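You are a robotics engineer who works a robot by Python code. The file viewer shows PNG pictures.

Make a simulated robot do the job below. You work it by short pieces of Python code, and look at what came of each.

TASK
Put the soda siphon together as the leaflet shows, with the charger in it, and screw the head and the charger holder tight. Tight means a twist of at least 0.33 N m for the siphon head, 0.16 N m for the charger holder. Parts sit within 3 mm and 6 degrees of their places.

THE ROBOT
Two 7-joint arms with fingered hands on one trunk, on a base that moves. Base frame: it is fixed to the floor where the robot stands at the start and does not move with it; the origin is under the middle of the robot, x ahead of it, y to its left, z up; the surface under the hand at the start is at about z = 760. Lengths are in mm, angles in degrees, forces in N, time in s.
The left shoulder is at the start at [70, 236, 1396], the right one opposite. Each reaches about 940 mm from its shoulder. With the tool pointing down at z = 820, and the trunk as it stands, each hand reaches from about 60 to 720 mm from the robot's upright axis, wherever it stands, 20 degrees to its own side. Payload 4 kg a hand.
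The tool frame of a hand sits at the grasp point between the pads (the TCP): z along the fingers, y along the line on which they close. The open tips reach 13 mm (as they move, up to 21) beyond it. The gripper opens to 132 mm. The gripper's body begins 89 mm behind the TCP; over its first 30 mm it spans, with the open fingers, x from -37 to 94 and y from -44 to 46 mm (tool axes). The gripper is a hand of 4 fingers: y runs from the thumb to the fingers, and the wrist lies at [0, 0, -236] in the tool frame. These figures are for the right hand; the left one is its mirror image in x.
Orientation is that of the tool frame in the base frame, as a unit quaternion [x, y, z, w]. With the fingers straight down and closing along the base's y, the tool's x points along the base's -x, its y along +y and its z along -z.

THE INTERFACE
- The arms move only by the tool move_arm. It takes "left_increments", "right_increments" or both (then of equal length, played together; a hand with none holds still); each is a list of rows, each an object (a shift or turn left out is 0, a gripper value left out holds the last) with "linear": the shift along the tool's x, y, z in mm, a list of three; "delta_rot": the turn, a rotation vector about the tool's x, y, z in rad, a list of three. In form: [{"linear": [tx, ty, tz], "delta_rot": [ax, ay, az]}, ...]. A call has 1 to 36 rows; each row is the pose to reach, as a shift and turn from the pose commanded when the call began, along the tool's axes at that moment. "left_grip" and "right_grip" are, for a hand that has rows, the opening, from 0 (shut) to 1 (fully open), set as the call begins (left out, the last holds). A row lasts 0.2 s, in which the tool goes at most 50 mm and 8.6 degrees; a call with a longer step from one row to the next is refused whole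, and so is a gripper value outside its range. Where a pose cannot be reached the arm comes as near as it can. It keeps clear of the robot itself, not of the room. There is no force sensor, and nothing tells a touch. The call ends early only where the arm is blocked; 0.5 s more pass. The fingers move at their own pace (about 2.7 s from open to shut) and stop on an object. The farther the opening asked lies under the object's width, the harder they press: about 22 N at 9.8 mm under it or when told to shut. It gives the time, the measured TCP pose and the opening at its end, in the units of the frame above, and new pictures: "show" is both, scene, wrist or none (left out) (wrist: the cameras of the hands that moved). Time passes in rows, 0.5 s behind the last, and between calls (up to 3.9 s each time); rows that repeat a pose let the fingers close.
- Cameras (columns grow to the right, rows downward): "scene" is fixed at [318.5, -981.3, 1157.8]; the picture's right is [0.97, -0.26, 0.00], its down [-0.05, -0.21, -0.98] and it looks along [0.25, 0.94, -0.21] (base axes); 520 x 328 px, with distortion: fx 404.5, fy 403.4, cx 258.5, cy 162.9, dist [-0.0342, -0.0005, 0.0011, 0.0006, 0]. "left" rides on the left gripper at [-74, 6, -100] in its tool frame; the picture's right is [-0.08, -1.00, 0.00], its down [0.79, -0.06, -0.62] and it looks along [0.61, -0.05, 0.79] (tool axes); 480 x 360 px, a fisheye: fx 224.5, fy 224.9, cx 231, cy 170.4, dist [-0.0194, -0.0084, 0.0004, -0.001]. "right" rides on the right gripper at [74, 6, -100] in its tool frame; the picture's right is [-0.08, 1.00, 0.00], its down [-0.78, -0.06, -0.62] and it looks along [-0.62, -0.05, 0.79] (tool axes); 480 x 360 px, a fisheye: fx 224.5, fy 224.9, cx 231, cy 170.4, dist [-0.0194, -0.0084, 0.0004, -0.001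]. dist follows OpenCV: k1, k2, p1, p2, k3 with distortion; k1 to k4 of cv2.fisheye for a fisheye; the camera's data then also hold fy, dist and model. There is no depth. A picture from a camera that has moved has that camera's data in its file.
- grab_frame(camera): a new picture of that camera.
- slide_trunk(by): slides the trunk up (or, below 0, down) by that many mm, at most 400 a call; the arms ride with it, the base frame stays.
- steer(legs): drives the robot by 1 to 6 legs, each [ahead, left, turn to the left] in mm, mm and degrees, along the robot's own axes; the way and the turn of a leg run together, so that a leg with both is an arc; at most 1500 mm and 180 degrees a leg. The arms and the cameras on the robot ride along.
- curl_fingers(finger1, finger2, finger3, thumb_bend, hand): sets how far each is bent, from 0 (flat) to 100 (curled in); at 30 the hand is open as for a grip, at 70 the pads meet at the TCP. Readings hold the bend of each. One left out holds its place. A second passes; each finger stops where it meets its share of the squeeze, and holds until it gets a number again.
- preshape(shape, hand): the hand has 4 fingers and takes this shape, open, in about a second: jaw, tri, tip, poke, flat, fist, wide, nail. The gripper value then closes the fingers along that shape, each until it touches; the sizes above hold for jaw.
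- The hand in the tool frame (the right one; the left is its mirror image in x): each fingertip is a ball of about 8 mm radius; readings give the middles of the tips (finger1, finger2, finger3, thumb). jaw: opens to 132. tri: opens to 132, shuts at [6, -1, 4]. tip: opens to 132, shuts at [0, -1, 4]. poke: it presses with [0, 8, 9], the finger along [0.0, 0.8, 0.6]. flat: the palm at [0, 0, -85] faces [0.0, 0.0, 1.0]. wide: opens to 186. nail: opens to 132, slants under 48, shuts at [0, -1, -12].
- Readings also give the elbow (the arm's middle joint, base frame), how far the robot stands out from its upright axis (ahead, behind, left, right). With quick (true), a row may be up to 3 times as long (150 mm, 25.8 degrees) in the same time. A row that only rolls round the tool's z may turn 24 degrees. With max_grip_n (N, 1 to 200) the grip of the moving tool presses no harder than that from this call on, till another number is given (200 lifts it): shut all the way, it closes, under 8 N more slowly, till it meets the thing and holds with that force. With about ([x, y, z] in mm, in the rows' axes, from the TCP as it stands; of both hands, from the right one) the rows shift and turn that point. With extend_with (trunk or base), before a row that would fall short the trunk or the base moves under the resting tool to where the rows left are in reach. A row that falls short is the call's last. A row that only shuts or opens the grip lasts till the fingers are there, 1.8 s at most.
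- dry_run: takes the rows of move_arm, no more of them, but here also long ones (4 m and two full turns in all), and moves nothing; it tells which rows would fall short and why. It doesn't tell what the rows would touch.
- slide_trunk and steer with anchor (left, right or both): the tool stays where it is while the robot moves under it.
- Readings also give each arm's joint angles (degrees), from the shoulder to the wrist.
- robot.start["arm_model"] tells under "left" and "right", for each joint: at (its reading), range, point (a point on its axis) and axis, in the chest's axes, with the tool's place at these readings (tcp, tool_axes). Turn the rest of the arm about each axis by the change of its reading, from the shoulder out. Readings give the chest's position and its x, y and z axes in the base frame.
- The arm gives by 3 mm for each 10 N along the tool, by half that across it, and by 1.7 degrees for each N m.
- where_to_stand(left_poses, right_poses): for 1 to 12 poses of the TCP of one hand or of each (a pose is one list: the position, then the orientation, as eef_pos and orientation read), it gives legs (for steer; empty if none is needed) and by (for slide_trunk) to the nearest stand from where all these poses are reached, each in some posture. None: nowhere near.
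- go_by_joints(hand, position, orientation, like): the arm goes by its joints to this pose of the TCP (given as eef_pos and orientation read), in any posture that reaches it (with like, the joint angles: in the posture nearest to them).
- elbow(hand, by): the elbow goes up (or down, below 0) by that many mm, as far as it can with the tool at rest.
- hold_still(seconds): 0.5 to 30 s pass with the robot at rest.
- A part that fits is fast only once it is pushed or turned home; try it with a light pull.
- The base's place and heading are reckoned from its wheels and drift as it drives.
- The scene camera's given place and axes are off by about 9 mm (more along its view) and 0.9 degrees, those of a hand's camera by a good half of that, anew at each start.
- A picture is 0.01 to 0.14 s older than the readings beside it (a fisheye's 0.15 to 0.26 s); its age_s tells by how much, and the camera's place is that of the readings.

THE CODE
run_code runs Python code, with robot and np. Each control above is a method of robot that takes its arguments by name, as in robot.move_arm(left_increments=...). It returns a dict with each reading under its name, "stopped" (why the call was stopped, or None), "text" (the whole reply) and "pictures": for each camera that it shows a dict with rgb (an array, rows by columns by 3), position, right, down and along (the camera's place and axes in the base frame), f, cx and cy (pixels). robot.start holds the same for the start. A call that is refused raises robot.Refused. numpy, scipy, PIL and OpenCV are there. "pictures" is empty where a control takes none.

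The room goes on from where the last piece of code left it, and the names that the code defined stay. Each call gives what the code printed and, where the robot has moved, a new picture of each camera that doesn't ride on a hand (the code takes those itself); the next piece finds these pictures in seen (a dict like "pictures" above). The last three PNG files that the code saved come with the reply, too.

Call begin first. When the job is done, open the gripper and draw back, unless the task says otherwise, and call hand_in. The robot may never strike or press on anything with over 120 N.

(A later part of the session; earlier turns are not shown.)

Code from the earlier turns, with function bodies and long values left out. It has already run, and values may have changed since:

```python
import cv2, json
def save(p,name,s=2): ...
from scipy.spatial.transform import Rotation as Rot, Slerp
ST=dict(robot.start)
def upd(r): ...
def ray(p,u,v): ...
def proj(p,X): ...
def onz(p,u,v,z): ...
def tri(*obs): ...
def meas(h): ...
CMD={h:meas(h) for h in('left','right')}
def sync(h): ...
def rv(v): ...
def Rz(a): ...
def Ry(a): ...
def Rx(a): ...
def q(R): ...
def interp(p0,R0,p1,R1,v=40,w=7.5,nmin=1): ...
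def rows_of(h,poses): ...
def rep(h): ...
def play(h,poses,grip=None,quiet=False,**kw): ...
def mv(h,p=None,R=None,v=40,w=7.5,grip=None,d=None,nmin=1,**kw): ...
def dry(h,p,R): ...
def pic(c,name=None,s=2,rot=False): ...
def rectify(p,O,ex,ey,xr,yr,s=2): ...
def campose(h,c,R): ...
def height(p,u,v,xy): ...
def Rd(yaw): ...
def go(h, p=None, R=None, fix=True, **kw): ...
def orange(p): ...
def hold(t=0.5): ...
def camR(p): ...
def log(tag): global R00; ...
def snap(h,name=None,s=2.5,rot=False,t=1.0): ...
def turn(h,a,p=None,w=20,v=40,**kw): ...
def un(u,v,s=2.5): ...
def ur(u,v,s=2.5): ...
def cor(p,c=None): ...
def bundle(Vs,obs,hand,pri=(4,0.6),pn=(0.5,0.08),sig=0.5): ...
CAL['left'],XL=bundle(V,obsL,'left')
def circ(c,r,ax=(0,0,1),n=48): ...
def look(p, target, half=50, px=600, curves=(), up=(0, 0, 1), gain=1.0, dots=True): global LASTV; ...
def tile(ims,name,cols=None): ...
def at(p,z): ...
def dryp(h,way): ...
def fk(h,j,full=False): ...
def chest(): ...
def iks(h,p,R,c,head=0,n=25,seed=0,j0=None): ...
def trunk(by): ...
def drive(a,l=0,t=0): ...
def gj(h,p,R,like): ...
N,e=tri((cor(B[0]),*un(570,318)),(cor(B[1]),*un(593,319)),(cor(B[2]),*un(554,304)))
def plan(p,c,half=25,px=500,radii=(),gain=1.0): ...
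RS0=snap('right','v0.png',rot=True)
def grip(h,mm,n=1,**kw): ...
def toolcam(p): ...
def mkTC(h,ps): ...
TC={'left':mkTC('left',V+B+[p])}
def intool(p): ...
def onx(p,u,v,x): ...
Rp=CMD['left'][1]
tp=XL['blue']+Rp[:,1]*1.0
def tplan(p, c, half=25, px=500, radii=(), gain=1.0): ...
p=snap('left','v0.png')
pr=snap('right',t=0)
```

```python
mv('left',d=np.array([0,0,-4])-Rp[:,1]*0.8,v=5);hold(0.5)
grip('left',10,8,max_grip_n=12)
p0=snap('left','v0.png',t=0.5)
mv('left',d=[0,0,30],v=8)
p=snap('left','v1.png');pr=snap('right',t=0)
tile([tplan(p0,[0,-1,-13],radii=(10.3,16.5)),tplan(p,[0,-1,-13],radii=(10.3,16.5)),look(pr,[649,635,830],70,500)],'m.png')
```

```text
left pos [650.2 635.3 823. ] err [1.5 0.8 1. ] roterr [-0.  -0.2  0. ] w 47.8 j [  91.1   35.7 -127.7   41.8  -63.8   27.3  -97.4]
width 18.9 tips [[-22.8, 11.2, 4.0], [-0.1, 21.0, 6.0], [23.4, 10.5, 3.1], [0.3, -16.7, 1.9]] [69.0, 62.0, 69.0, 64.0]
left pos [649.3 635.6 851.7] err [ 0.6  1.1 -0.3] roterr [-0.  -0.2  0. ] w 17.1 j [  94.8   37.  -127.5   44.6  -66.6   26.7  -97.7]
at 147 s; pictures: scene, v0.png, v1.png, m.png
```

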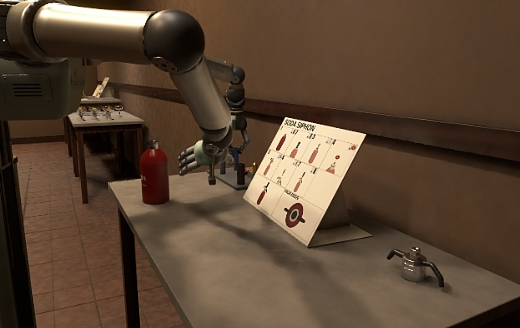

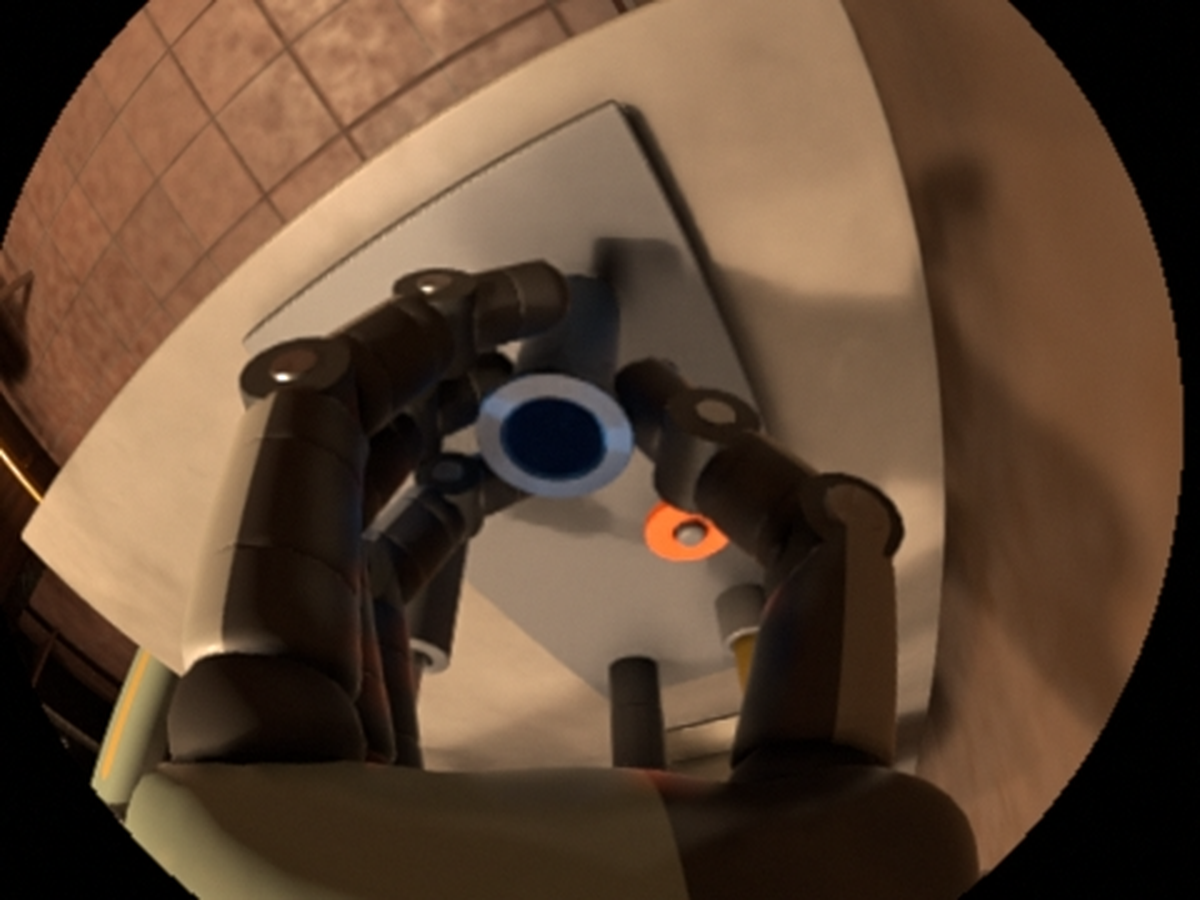

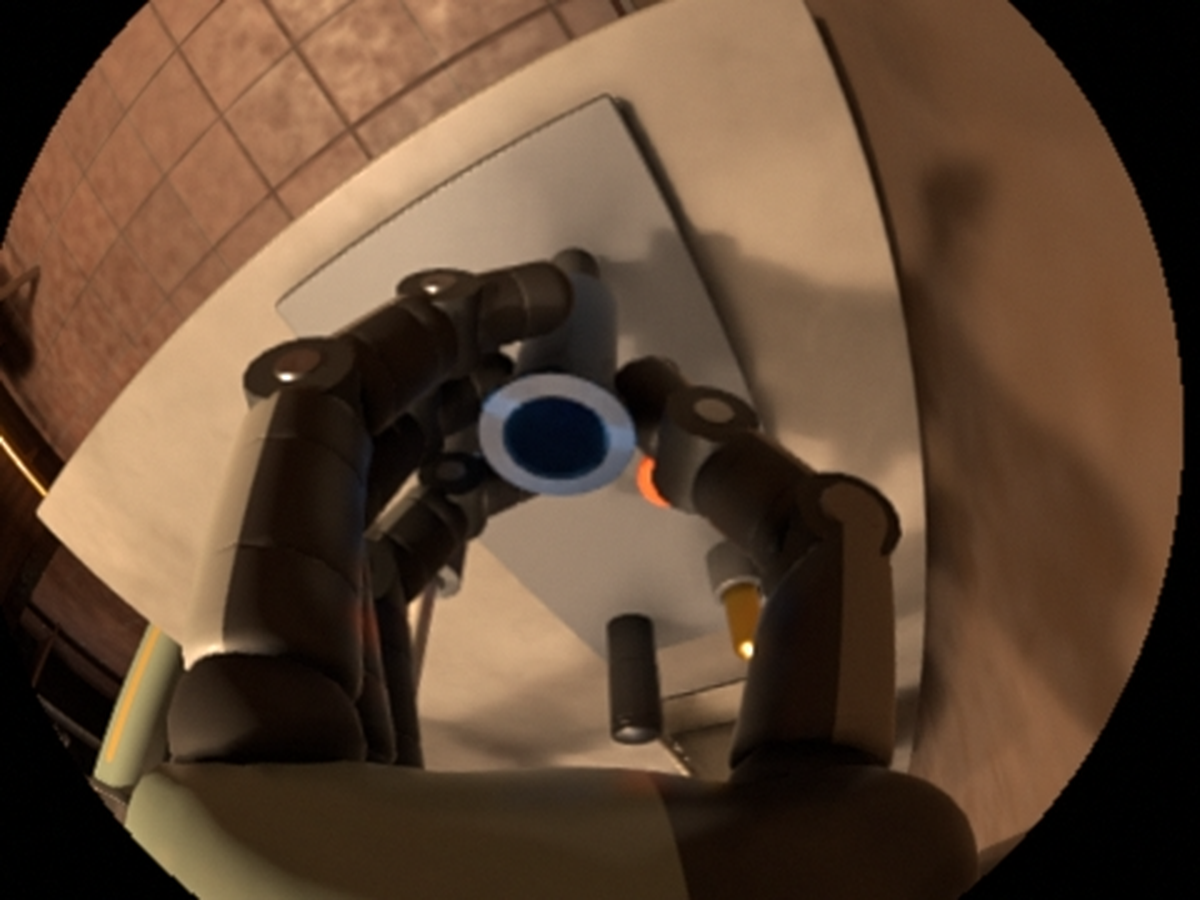

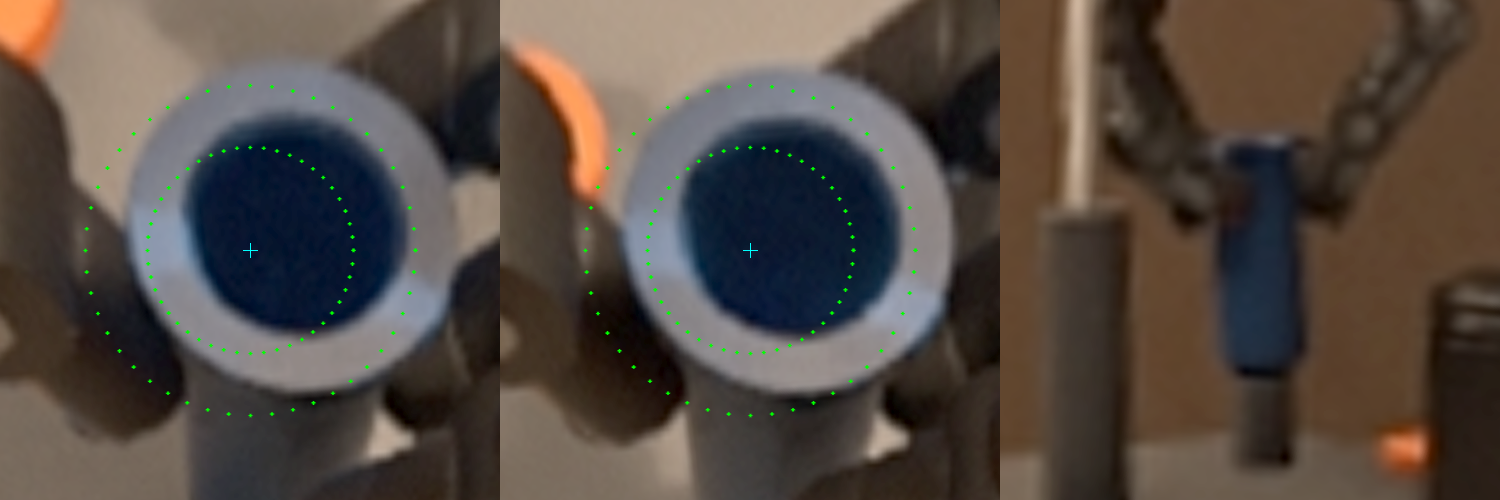

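```python
mv('left',d=[0,0,40],v=10);mv('left',d=[0,0,110],v=25)
trunk(100)
mv('left',[560,500,1110],Rd(-240),v=30)
drive(-160)
mv('left',[330,380,1080],Rd(-200),v=30)
mv('left',[N[0],N[1],1040],Rd(-180),v=20)
p=snap('left','v0.png');pr=snap('right','v1.png',rot=True,t=0)
print(ST['left_fingertips'])
```

```text
left pos [650.7 635.  893. ] err [2.  0.5 1. ] roterr [-0.  -0.2  0. ] w 16.8 j [  99.5   37.9 -127.6   46.9  -70.6   26.7  -98.5]
left pos [ 649.1  635.5 1004.6] err [0.4 1.  2.6] roterr [-0.  -0.2  0. ] w 14.5 j [ 110.8   36.1 -130.6   45.1  -82.    31.3 -104.5]
None [9.6, 155.9, 1338.9]
left pos [ 648.9  637.  1103.7] err [0.2 2.5 1.7] roterr [-0.  -0.2  0. ] w 14.5 j [ 111.5   35.9 -131.8   45.6  -81.5   32.1 -104. ]
right pos [472.3 198.3 996.5] err [-2.4 -1.  -1.8] roterr [ 0.2 -0.2  0.1] w 131.9 j [  88.2   40.6 -122.4  109.7   -3.6   14.   -23.6]
left pos [ 559.   501.5 1110.6] err [-1.   1.5  0.6] roterr [-0.  -0.3 -0.2] w 14.4 j [ 124.2   47.5 -126.4   94.7  -78.1   21.1  -17.7]
None [-156.7, 153.9, -0.5] [-151.8  158.6 1337. ] dyaw -0.07
left pos [ 397.4  502.8 1111.7] err [-1.5  0.8  2.6] roterr [-0.  -0.3 -0.2] w 14.4 j [ 124.2   47.5 -126.3   94.9  -78.1   21.1  -17.6]
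right pos [308.9 200.2 999.7] err [-4.4 -1.2  2.3] roterr [ 0.2 -0.2  0.2] w 131.9 j [  88.2   40.6 -122.4  109.8   -3.7   14.1  -23.5]
left pos [ 326.8  378.9 1084.2] err [-3.2 -1.1  4.2] roterr [-0.2  0.  -0.1] w 14.4 j [ 120.    43.  -118.2  115.6  -74.3   16.3   49.6]
left pos [ 315.1  312.1 1042.1] err [-4.3  0.7  2.1] roterr [-0.2 -0.3 -0.3] w 14.4 j [ 112.    34.3 -115.1  116.1  -70.8   10.4   79.7]
[[-23.0, 8.7, 3.2], [0.4, 19.4, 5.4], [23.7, 8.8, 3.2], [0.2, -18.5, 4.2]]
at 163 s; pictures: scene, v0.png, v1.png
```

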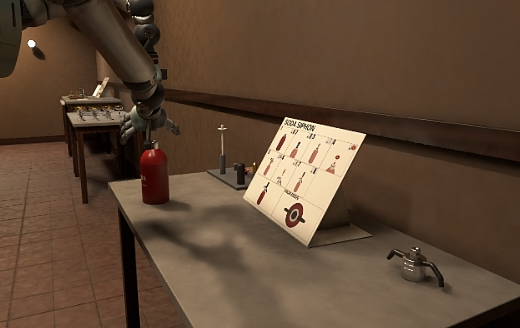

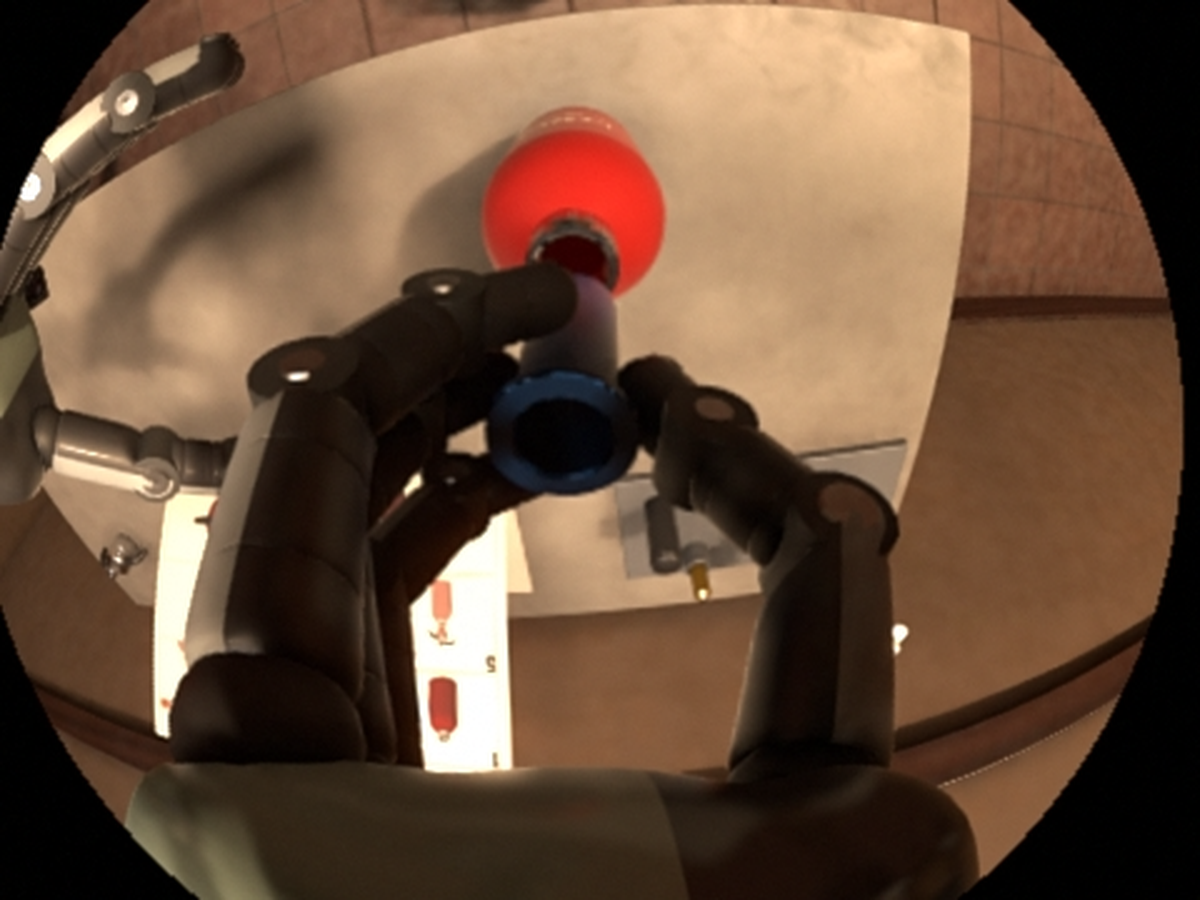

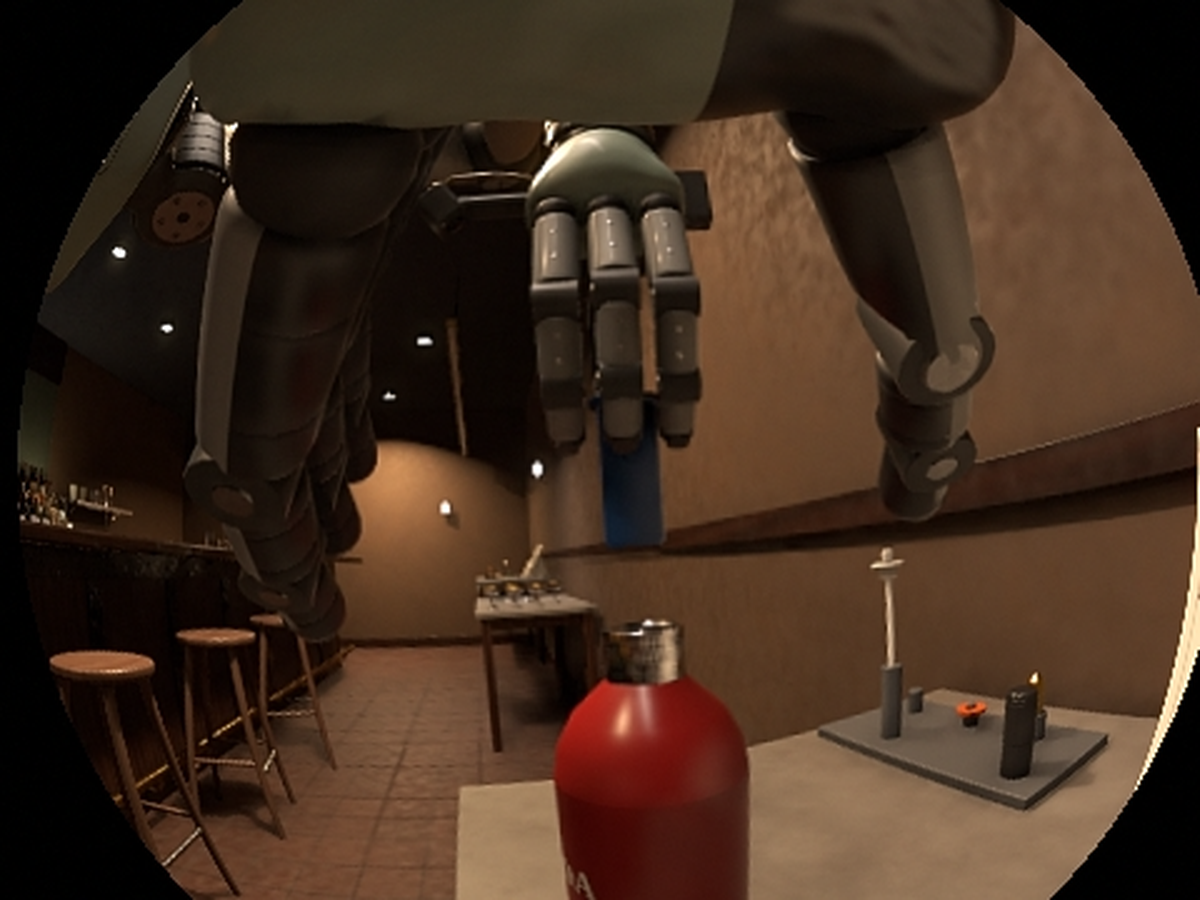

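```python
TC['right']=(np.array([73.6,5.3,-99.9]),np.diag([-1,1,1.])@TC['left'][1]@np.diag([-1,1,1.]))
print(mkTC('right',[RS0,pr])[0],np.round(mkTC('right',[RS0,pr])[1]*100,1),np.round(TC['right'][1]*100,1))
def toolpose(p):
    t,R=TC[p['hand']];U,_,Vt=np.linalg.svd(camR(p)@R.T);Rt=U@Vt
    return 0.7*(p['position']-Rt@t)+0.3*p['meas'][0],Rt
def resync(p):
    a,R=toolpose(p);h=p['hand'];print('resync',h,a-CMD[h][0],np.round(np.degrees(Rot.from_matrix(R@CMD[h][1].T).as_rotvec()),2));CMD[h]=(a,R)
def elev(p,c,ex,xr=(-35,35),zr=(-30,70),s=8,gain=1.0,step=10,gam=0.7):
    pc=cor(p) if 'hand' in p else p
    im=rectify(pc,c,ex,[0,0,-1],xr,(-zr[1],-zr[0]),s)
    im=np.ascontiguousarray((255*np.clip(im/255.*gain,0,1)**gam).astype(np.uint8));H,W=im.shape[:2]
    for x in range(int(np.ceil(xr[0]/step))*step,int(xr[1]),step):
        for z in range(int(np.ceil(zr[0]/step))*step,int(zr[1]),step):
            cv2.drawMarker(im,(int(round((x-xr[0])*s)),int(round((zr[1]-z)*s))),(255,255,0) if x==0 or z==0 else (0,255,0),cv2.MARKER_CROSS,5)
    return im
resync(p);resync(pr)
tile([elev(pr,N,[1,0,0],zr=(-30,100),gain=1.5),elev(p,N,[0,-1,0],zr=(-30,100),gain=1.5)],'m.png')
```

```text
[  74.1    6.3 -101.5] [[ -7.6 -78.5 -61.5]
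 [ 99.7  -5.9  -4.8]
 [  0.1 -61.6  78.7]] [[ -7.7 -78.5 -61.4]
 [ 99.7  -6.   -4.8]
 [  0.1 -61.6  78.8]]
resync left [-3.4  1.1  1.3] [-0.3 -0.4 -0.2]
resync right [-5.  -2.7  2. ] [ 0.2 -0.2  0.1]
at 163 s; pictures: m.png
```

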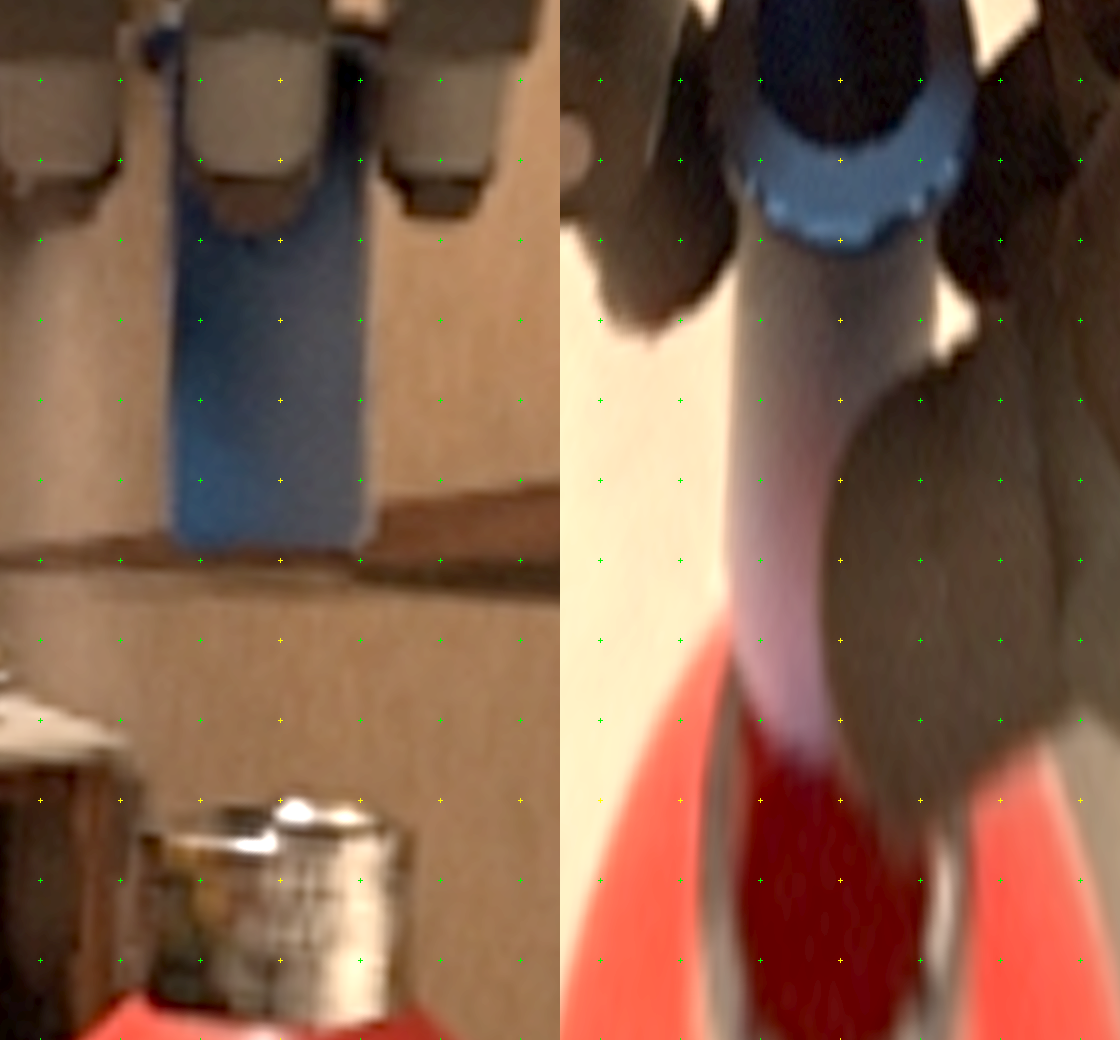

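```python
def pivot(h,pt,Rw,d=(0,0,0),**kw):
    p0,R0=CMD[h];pt=np.array(pt,float)
    return mv(h,pt+Rw@(p0-pt)+np.array(d,float),Rw@R0,**kw)
pivot('left',N+[0,0,34],Rx(-2.4),d=[0.4,-1.1,-29],v=8)
def two(zr=(-30,70),c=None,gain=1.5):
    global p,pr
    c=N if c is None else c
    p=snap('left');pr=snap('right',t=0)
    tile([elev(pr,c,[1,0,0],zr=zr,gain=gain),elev(p,c,[0,-1,0],zr=zr,gain=gain)],'m.png')
two()
```

```text
left pos [ 315.7  314.4 1012. ] err [-0.7  0.8 -0.3] roterr [ 0.4 -0.1 -0. ] w 14.4 j [ 108.4   35.9 -116.2  115.4  -67.7    7.    77.5]
at 165 s; pictures: scene, m.png
```

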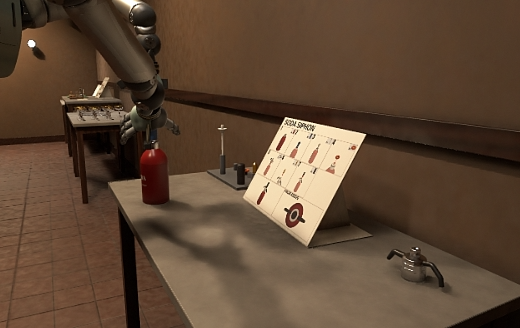

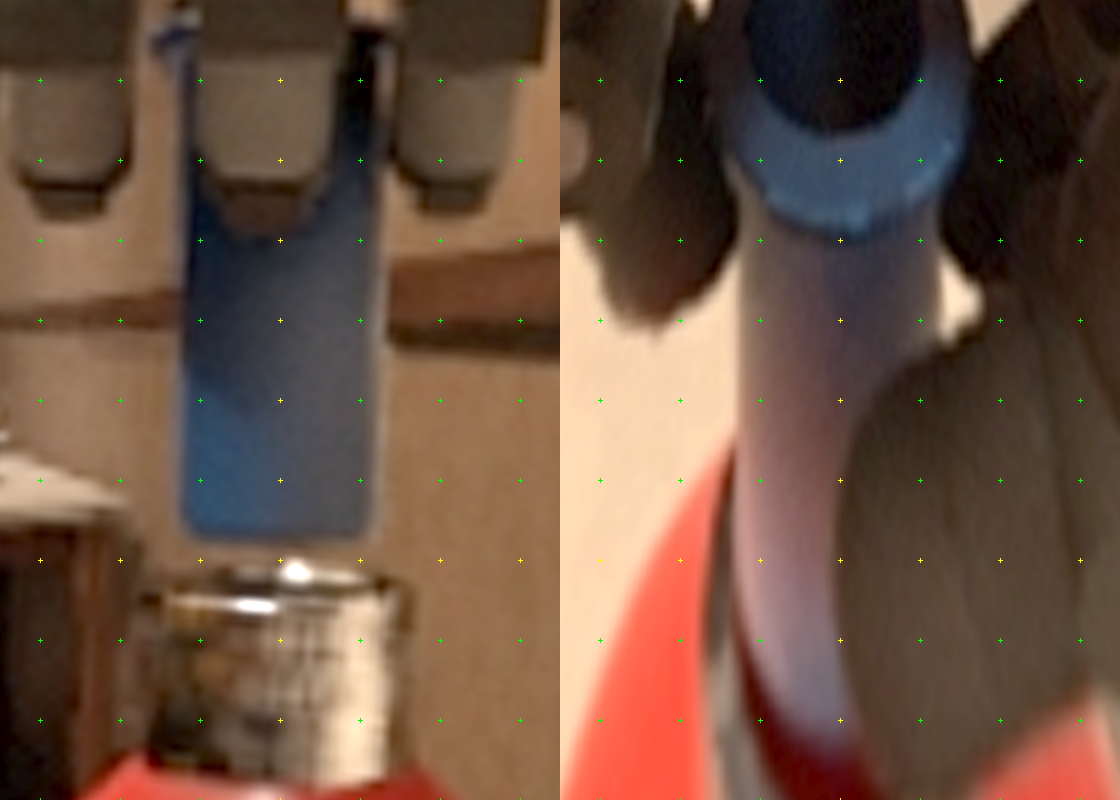

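```python
mv('left',d=[-0.5,-0.4,-2],v=2);mv('left',d=[0,0,-12],v=2.5)
two()
```

```text
left pos [ 315.3  313.1 1011.4] err [-0.6 -0.1  1.1] roterr [ 0.4  0.1 -0. ] w 14.4 j [ 108.2   36.  -116.3  115.5  -67.6    6.7   77.5]
left pos [317.9 314.1 999. ] err [2.  0.9 0.7] roterr [ 0.4  0.1 -0. ] w 14.4 j [ 108.    35.4 -118.   114.8  -65.9    6.1   77.2]
at 168 s; pictures: scene, m.png
```

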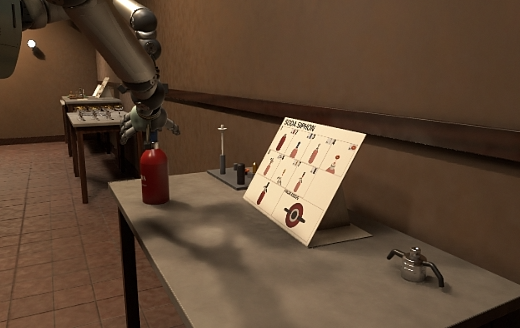

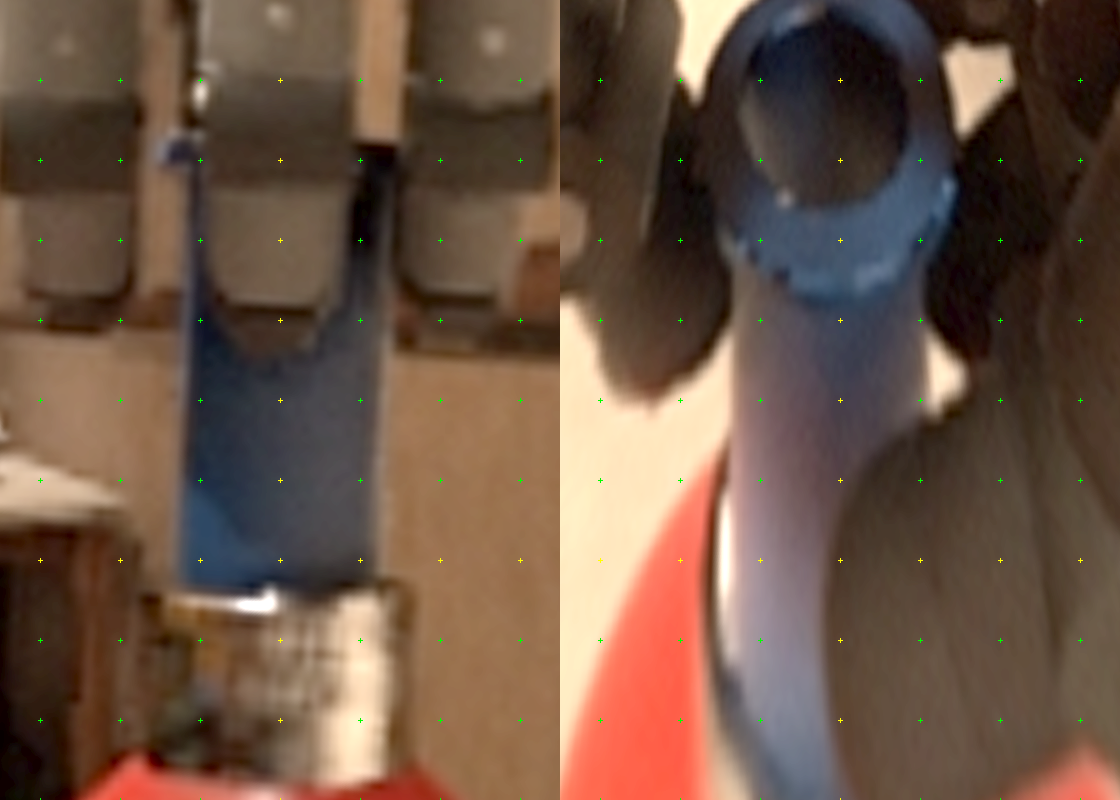

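```python
mv('left',d=[-1.2,-0.8,-24],v=3)
two()
grip('left',48,6)
p=snap('left','v0.png');pr=snap('right',t=0)
tile([elev(pr,N,[1,0,0],gain=1.5)],'m2.png')
```

```text
left pos [316.7 314.6 975.6] err [2.  2.2 1.3] roterr [ 0.4 -0.1 -0.1] w 14.4 j [ 105.1   34.9 -118.9  113.8  -64.4    3.4   76.6]
width 47.5 tips [[-22.4, 32.0, 5.1], [-0.2, 32.4, 6.4], [22.8, 32.0, 5.5], [-0.8, -34.5, 3.6]] [56.0, 55.0, 56.0, 56.0]
at 175 s; pictures: scene, m.png, v0.png, m2.png
```

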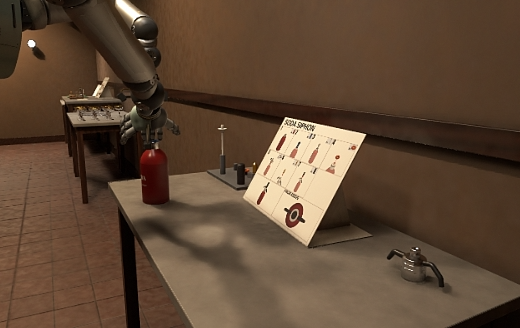

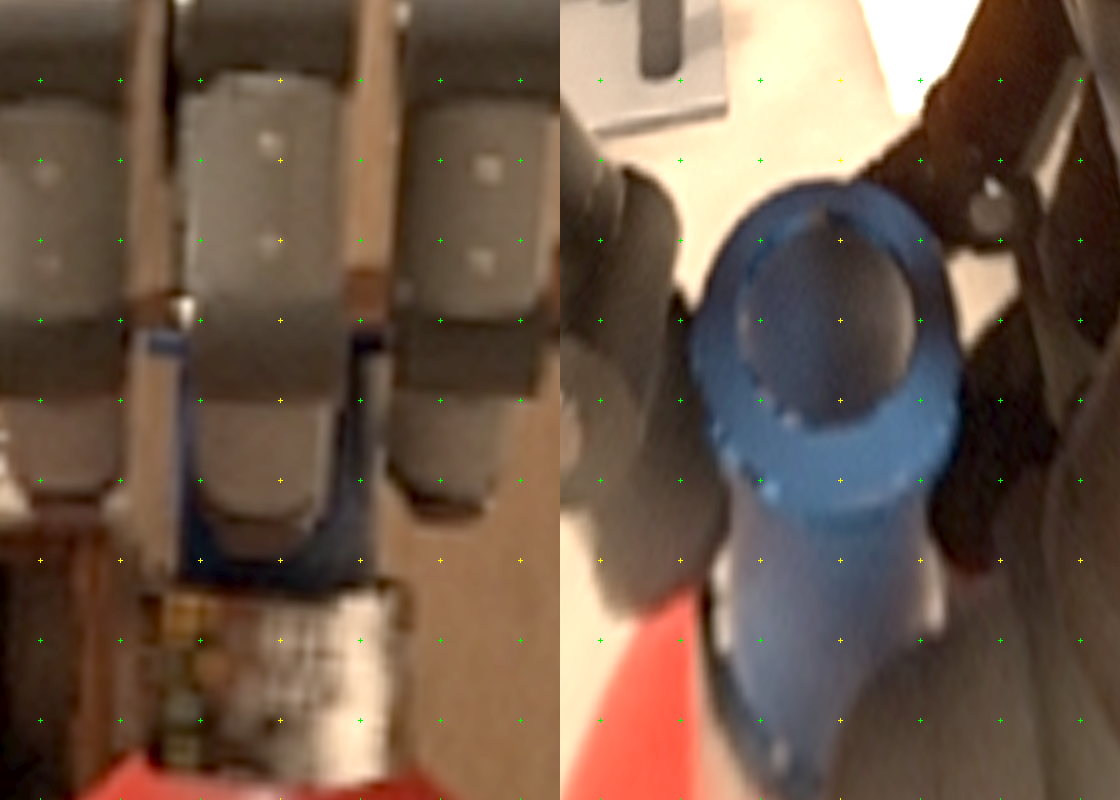

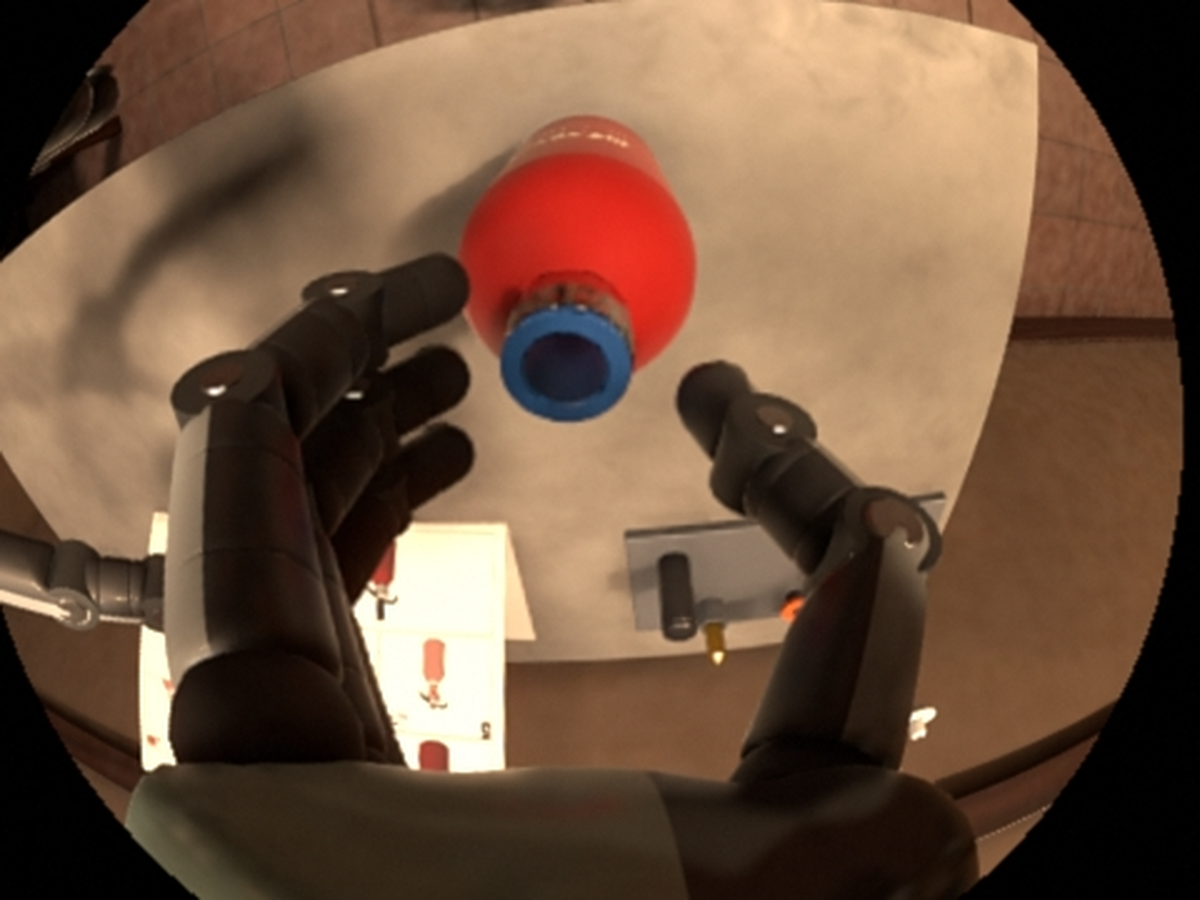

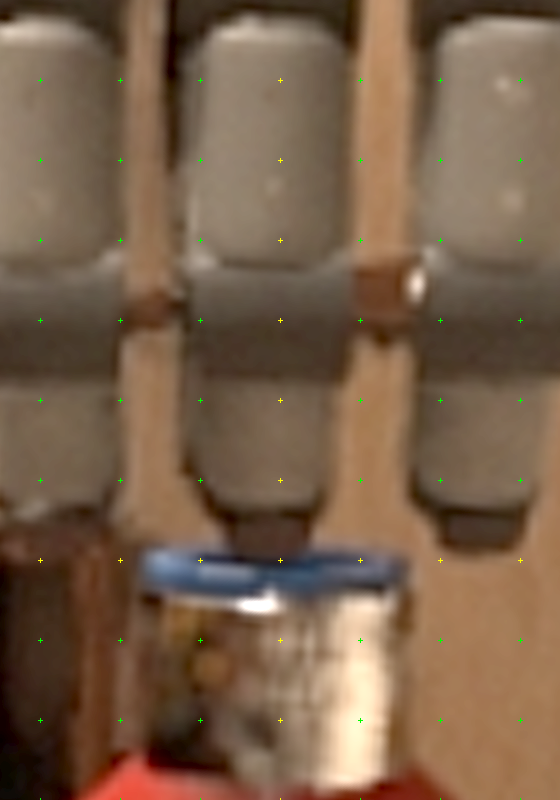

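```python
mv('left',d=[0,0,50],v=20)
mv('left',[340,420,1130],Rd(-230))
drive(160);trunk(-100)
grip('left',36,3)
Rp=Rd(-283);tp=XL['tube']+Rp[:,1]*1.0
mv('left',at(tp,1030),Rp,v=30)
p=snap('left');resync(p)
mv('left',at(tp,995),Rp,v=12)
p=snap('left','v0.png');pr=snap('right',t=0);print(toolpose(p)[0])
tile([tplan(p,[0,-1,995-969.6],radii=(2.5,6)),plan(p,XL['tube'],radii=(2.5,6)),look(pr,XL['tube'],50,500)],'m.png')
```

```text
left pos [ 314.2  314.  1025.3] err [-0.5  1.6  1. ] roterr [ 0.4 -0.1 -0.1] w 47.5 j [ 110.5   36.  -116.4  116.3  -67.9    8.6   78.3]
left pos [ 339.   422.3 1131.8] err [-1.   2.3  1.8] roterr [0.3 0.5 0.3] w 47.5 j [ 130.3   44.4 -125.5  111.9  -75.2   23.6   12.3]
None [8.1, 155.8, -0.0] [  12.5  158.1 1338.9] dyaw 0.15
left pos [ 502.2  422.3 1131.6] err [-2.8  0.5  1.3] roterr [ 0.3  0.  -0.2] w 47.5 j [ 130.4   44.5 -125.4  112.2  -75.1   23.5   12. ]
right pos [475.  201.1 998.3] err [ 1.1  0.6 -1.4] roterr [-0.  -0.1 -0. ] w 131.9 j [  88.2   40.5 -122.4  109.6   -3.6   14.1  -23.6]
None [11.7, 156.7, 1239.2]
left pos [ 502.5  422.9 1033. ] err [-2.5  1.1  2.7] roterr [ 0.4  0.2 -0.2] w 47.5 j [ 130.3   44.6 -125.2  112.2  -75.3   23.4   12. ]
right pos [475.2 201.1 899.6] err [ 1.3  0.6 -0.1] roterr [-0.  -0.1 -0. ] w 131.9 j [  88.    40.6 -122.1  109.6   -3.8   14.1  -23.6]
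width 36.5 tips [[-23.8, 26.2, 5.3], [0.0, 26.4, 4.7], [22.1, 25.7, 4.8], [0.2, -28.3, 3.2]] [59.0, 59.0, 59.0, 59.0]
left pos [ 582.8  582.5 1031.8] err [-1.   1.8  1.8] roterr [ 0.4  0.  -0.4] w 36.5 j [ 131.6   44.3 -142.7   83.4  -72.7   30.1  -73.1]
resync left [-1.2  2.2  1.6] [ 0.4  0.  -0.4]
left pos [582.2 580.3 995.6] err [-1.6 -0.4  0.6] roterr [0.  0.2 0.2] w 36.5 j [ 125.9   46.5 -138.6   83.3  -72.1   26.1  -72.1]
[582.3 581.4 995.5]
at 189 s; pictures: scene, v0.png, m.png
```

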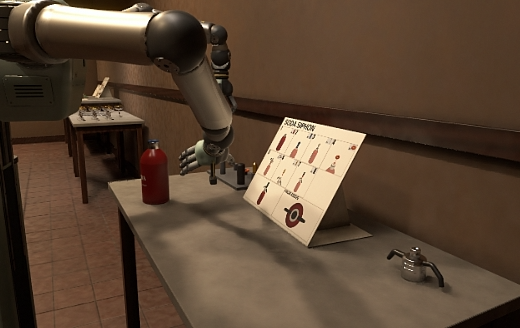

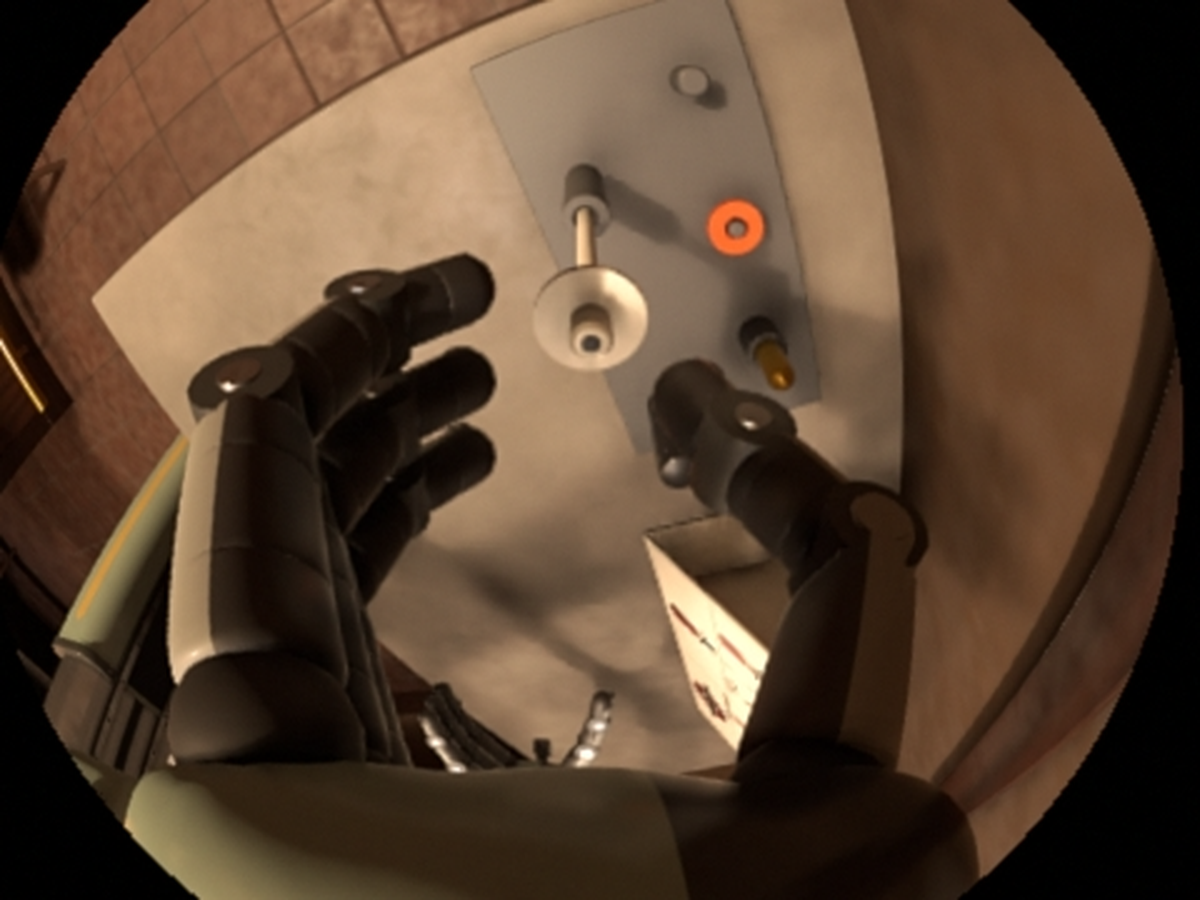

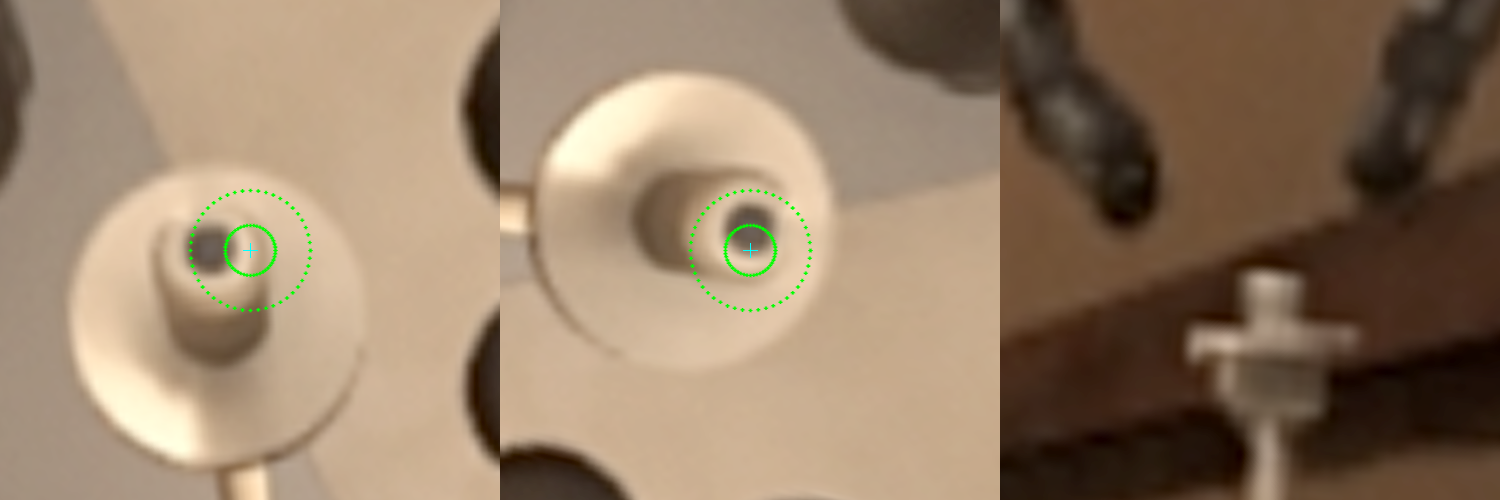

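```python
mv('left',d=-3.8*Rp[:,1]+0.2*Rp[:,0]+np.array([0,0,-24.5]),v=6)
p=snap('left');pr=snap('right',t=0);tz=toolpose(p)[0];print(tz)
tile([tplan(p,[0,-1,tz[2]-969.6],radii=(2.5,6)),plan(p,XL['tube'],radii=(2.5,6)),look(pr,XL['tube'],50,500)],'m.png')
```

```text
left pos [587.2 577.5 971.9] err [-0.3 -2.1  1.4] roterr [0.  0.2 0.2] w 36.5 j [ 121.5   47.  -135.7   82.3  -71.4   23.5  -72. ]
[587.1 578.6 971.9]
at 192 s; pictures: scene, m.png
```

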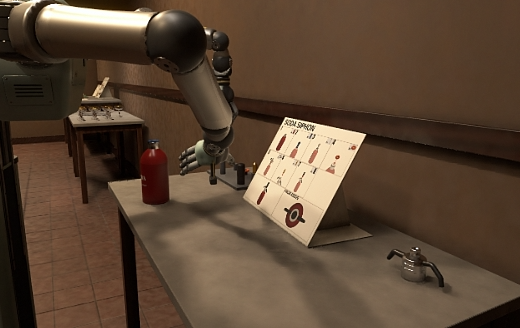

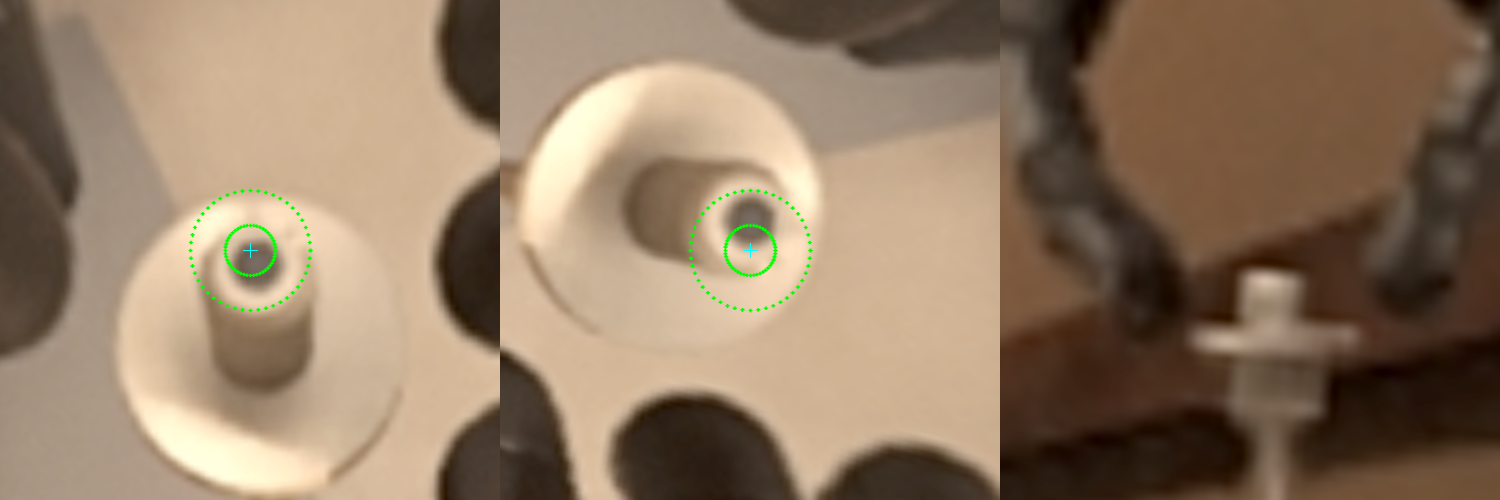

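```python
mv('left',d=-0.9*Rp[:,0]+0.3*Rp[:,1],v=6)
grip('left',18,4)
mv('left',d=[0,0,-2.7],v=1.5)
pa=snap('right',t=0.5)
grip('left',0,6,max_grip_n=14)
pb=snap('right',t=0.5)
mv('left',d=[0,0,20],v=5)
p=snap('left','v0.png');pr=snap('right',t=0);print(ST['left_fingertips'])
tile([look(x,XL['tube'],50,500) for x in(pa,pb,pr)],'m.png')
```

```text
left pos [586.6 580.5 970.5] err [-0.8 -0.1  0. ] roterr [0.  0.2 0.2] w 36.5 j [ 121.4   47.2 -135.7   82.4  -71.3   23.4  -72.1]
width 18.6 tips [[-22.7, 16.8, 6.2], [0.1, 16.5, 4.8], [22.7, 17.5, 5.0], [-0.1, -18.3, 3.6]] [64.0, 65.0, 65.0, 64.0]
left pos [586.7 577.1 967.8] err [-0.7 -3.5  0. ] roterr [0.  0.2 0.2] w 18.7 j [ 121.2   47.2 -135.7   82.4  -71.1   23.3  -72. ]
width 4.5 tips [[-23.6, 1.4, 0.9], [-0.2, 14.4, 6.4], [23.4, 0.3, 2.3], [0.7, -11.1, 2.0]] [73.0, 66.0, 73.0, 68.0]
left pos [587.1 578.  989.1] err [-0.3 -2.6  1.3] roterr [-0.   0.4  0.2] w 3.4 j [ 123.2   47.  -135.4   82.1  -73.5   24.5  -72.9]
[[-23.0, 0.7, 2.7], [-0.2, 14.4, 6.4], [22.7, -0.3, 1.9], [0.3, -9.5, 3.3]]
at 200 s; pictures: scene, v0.png, m.png
```

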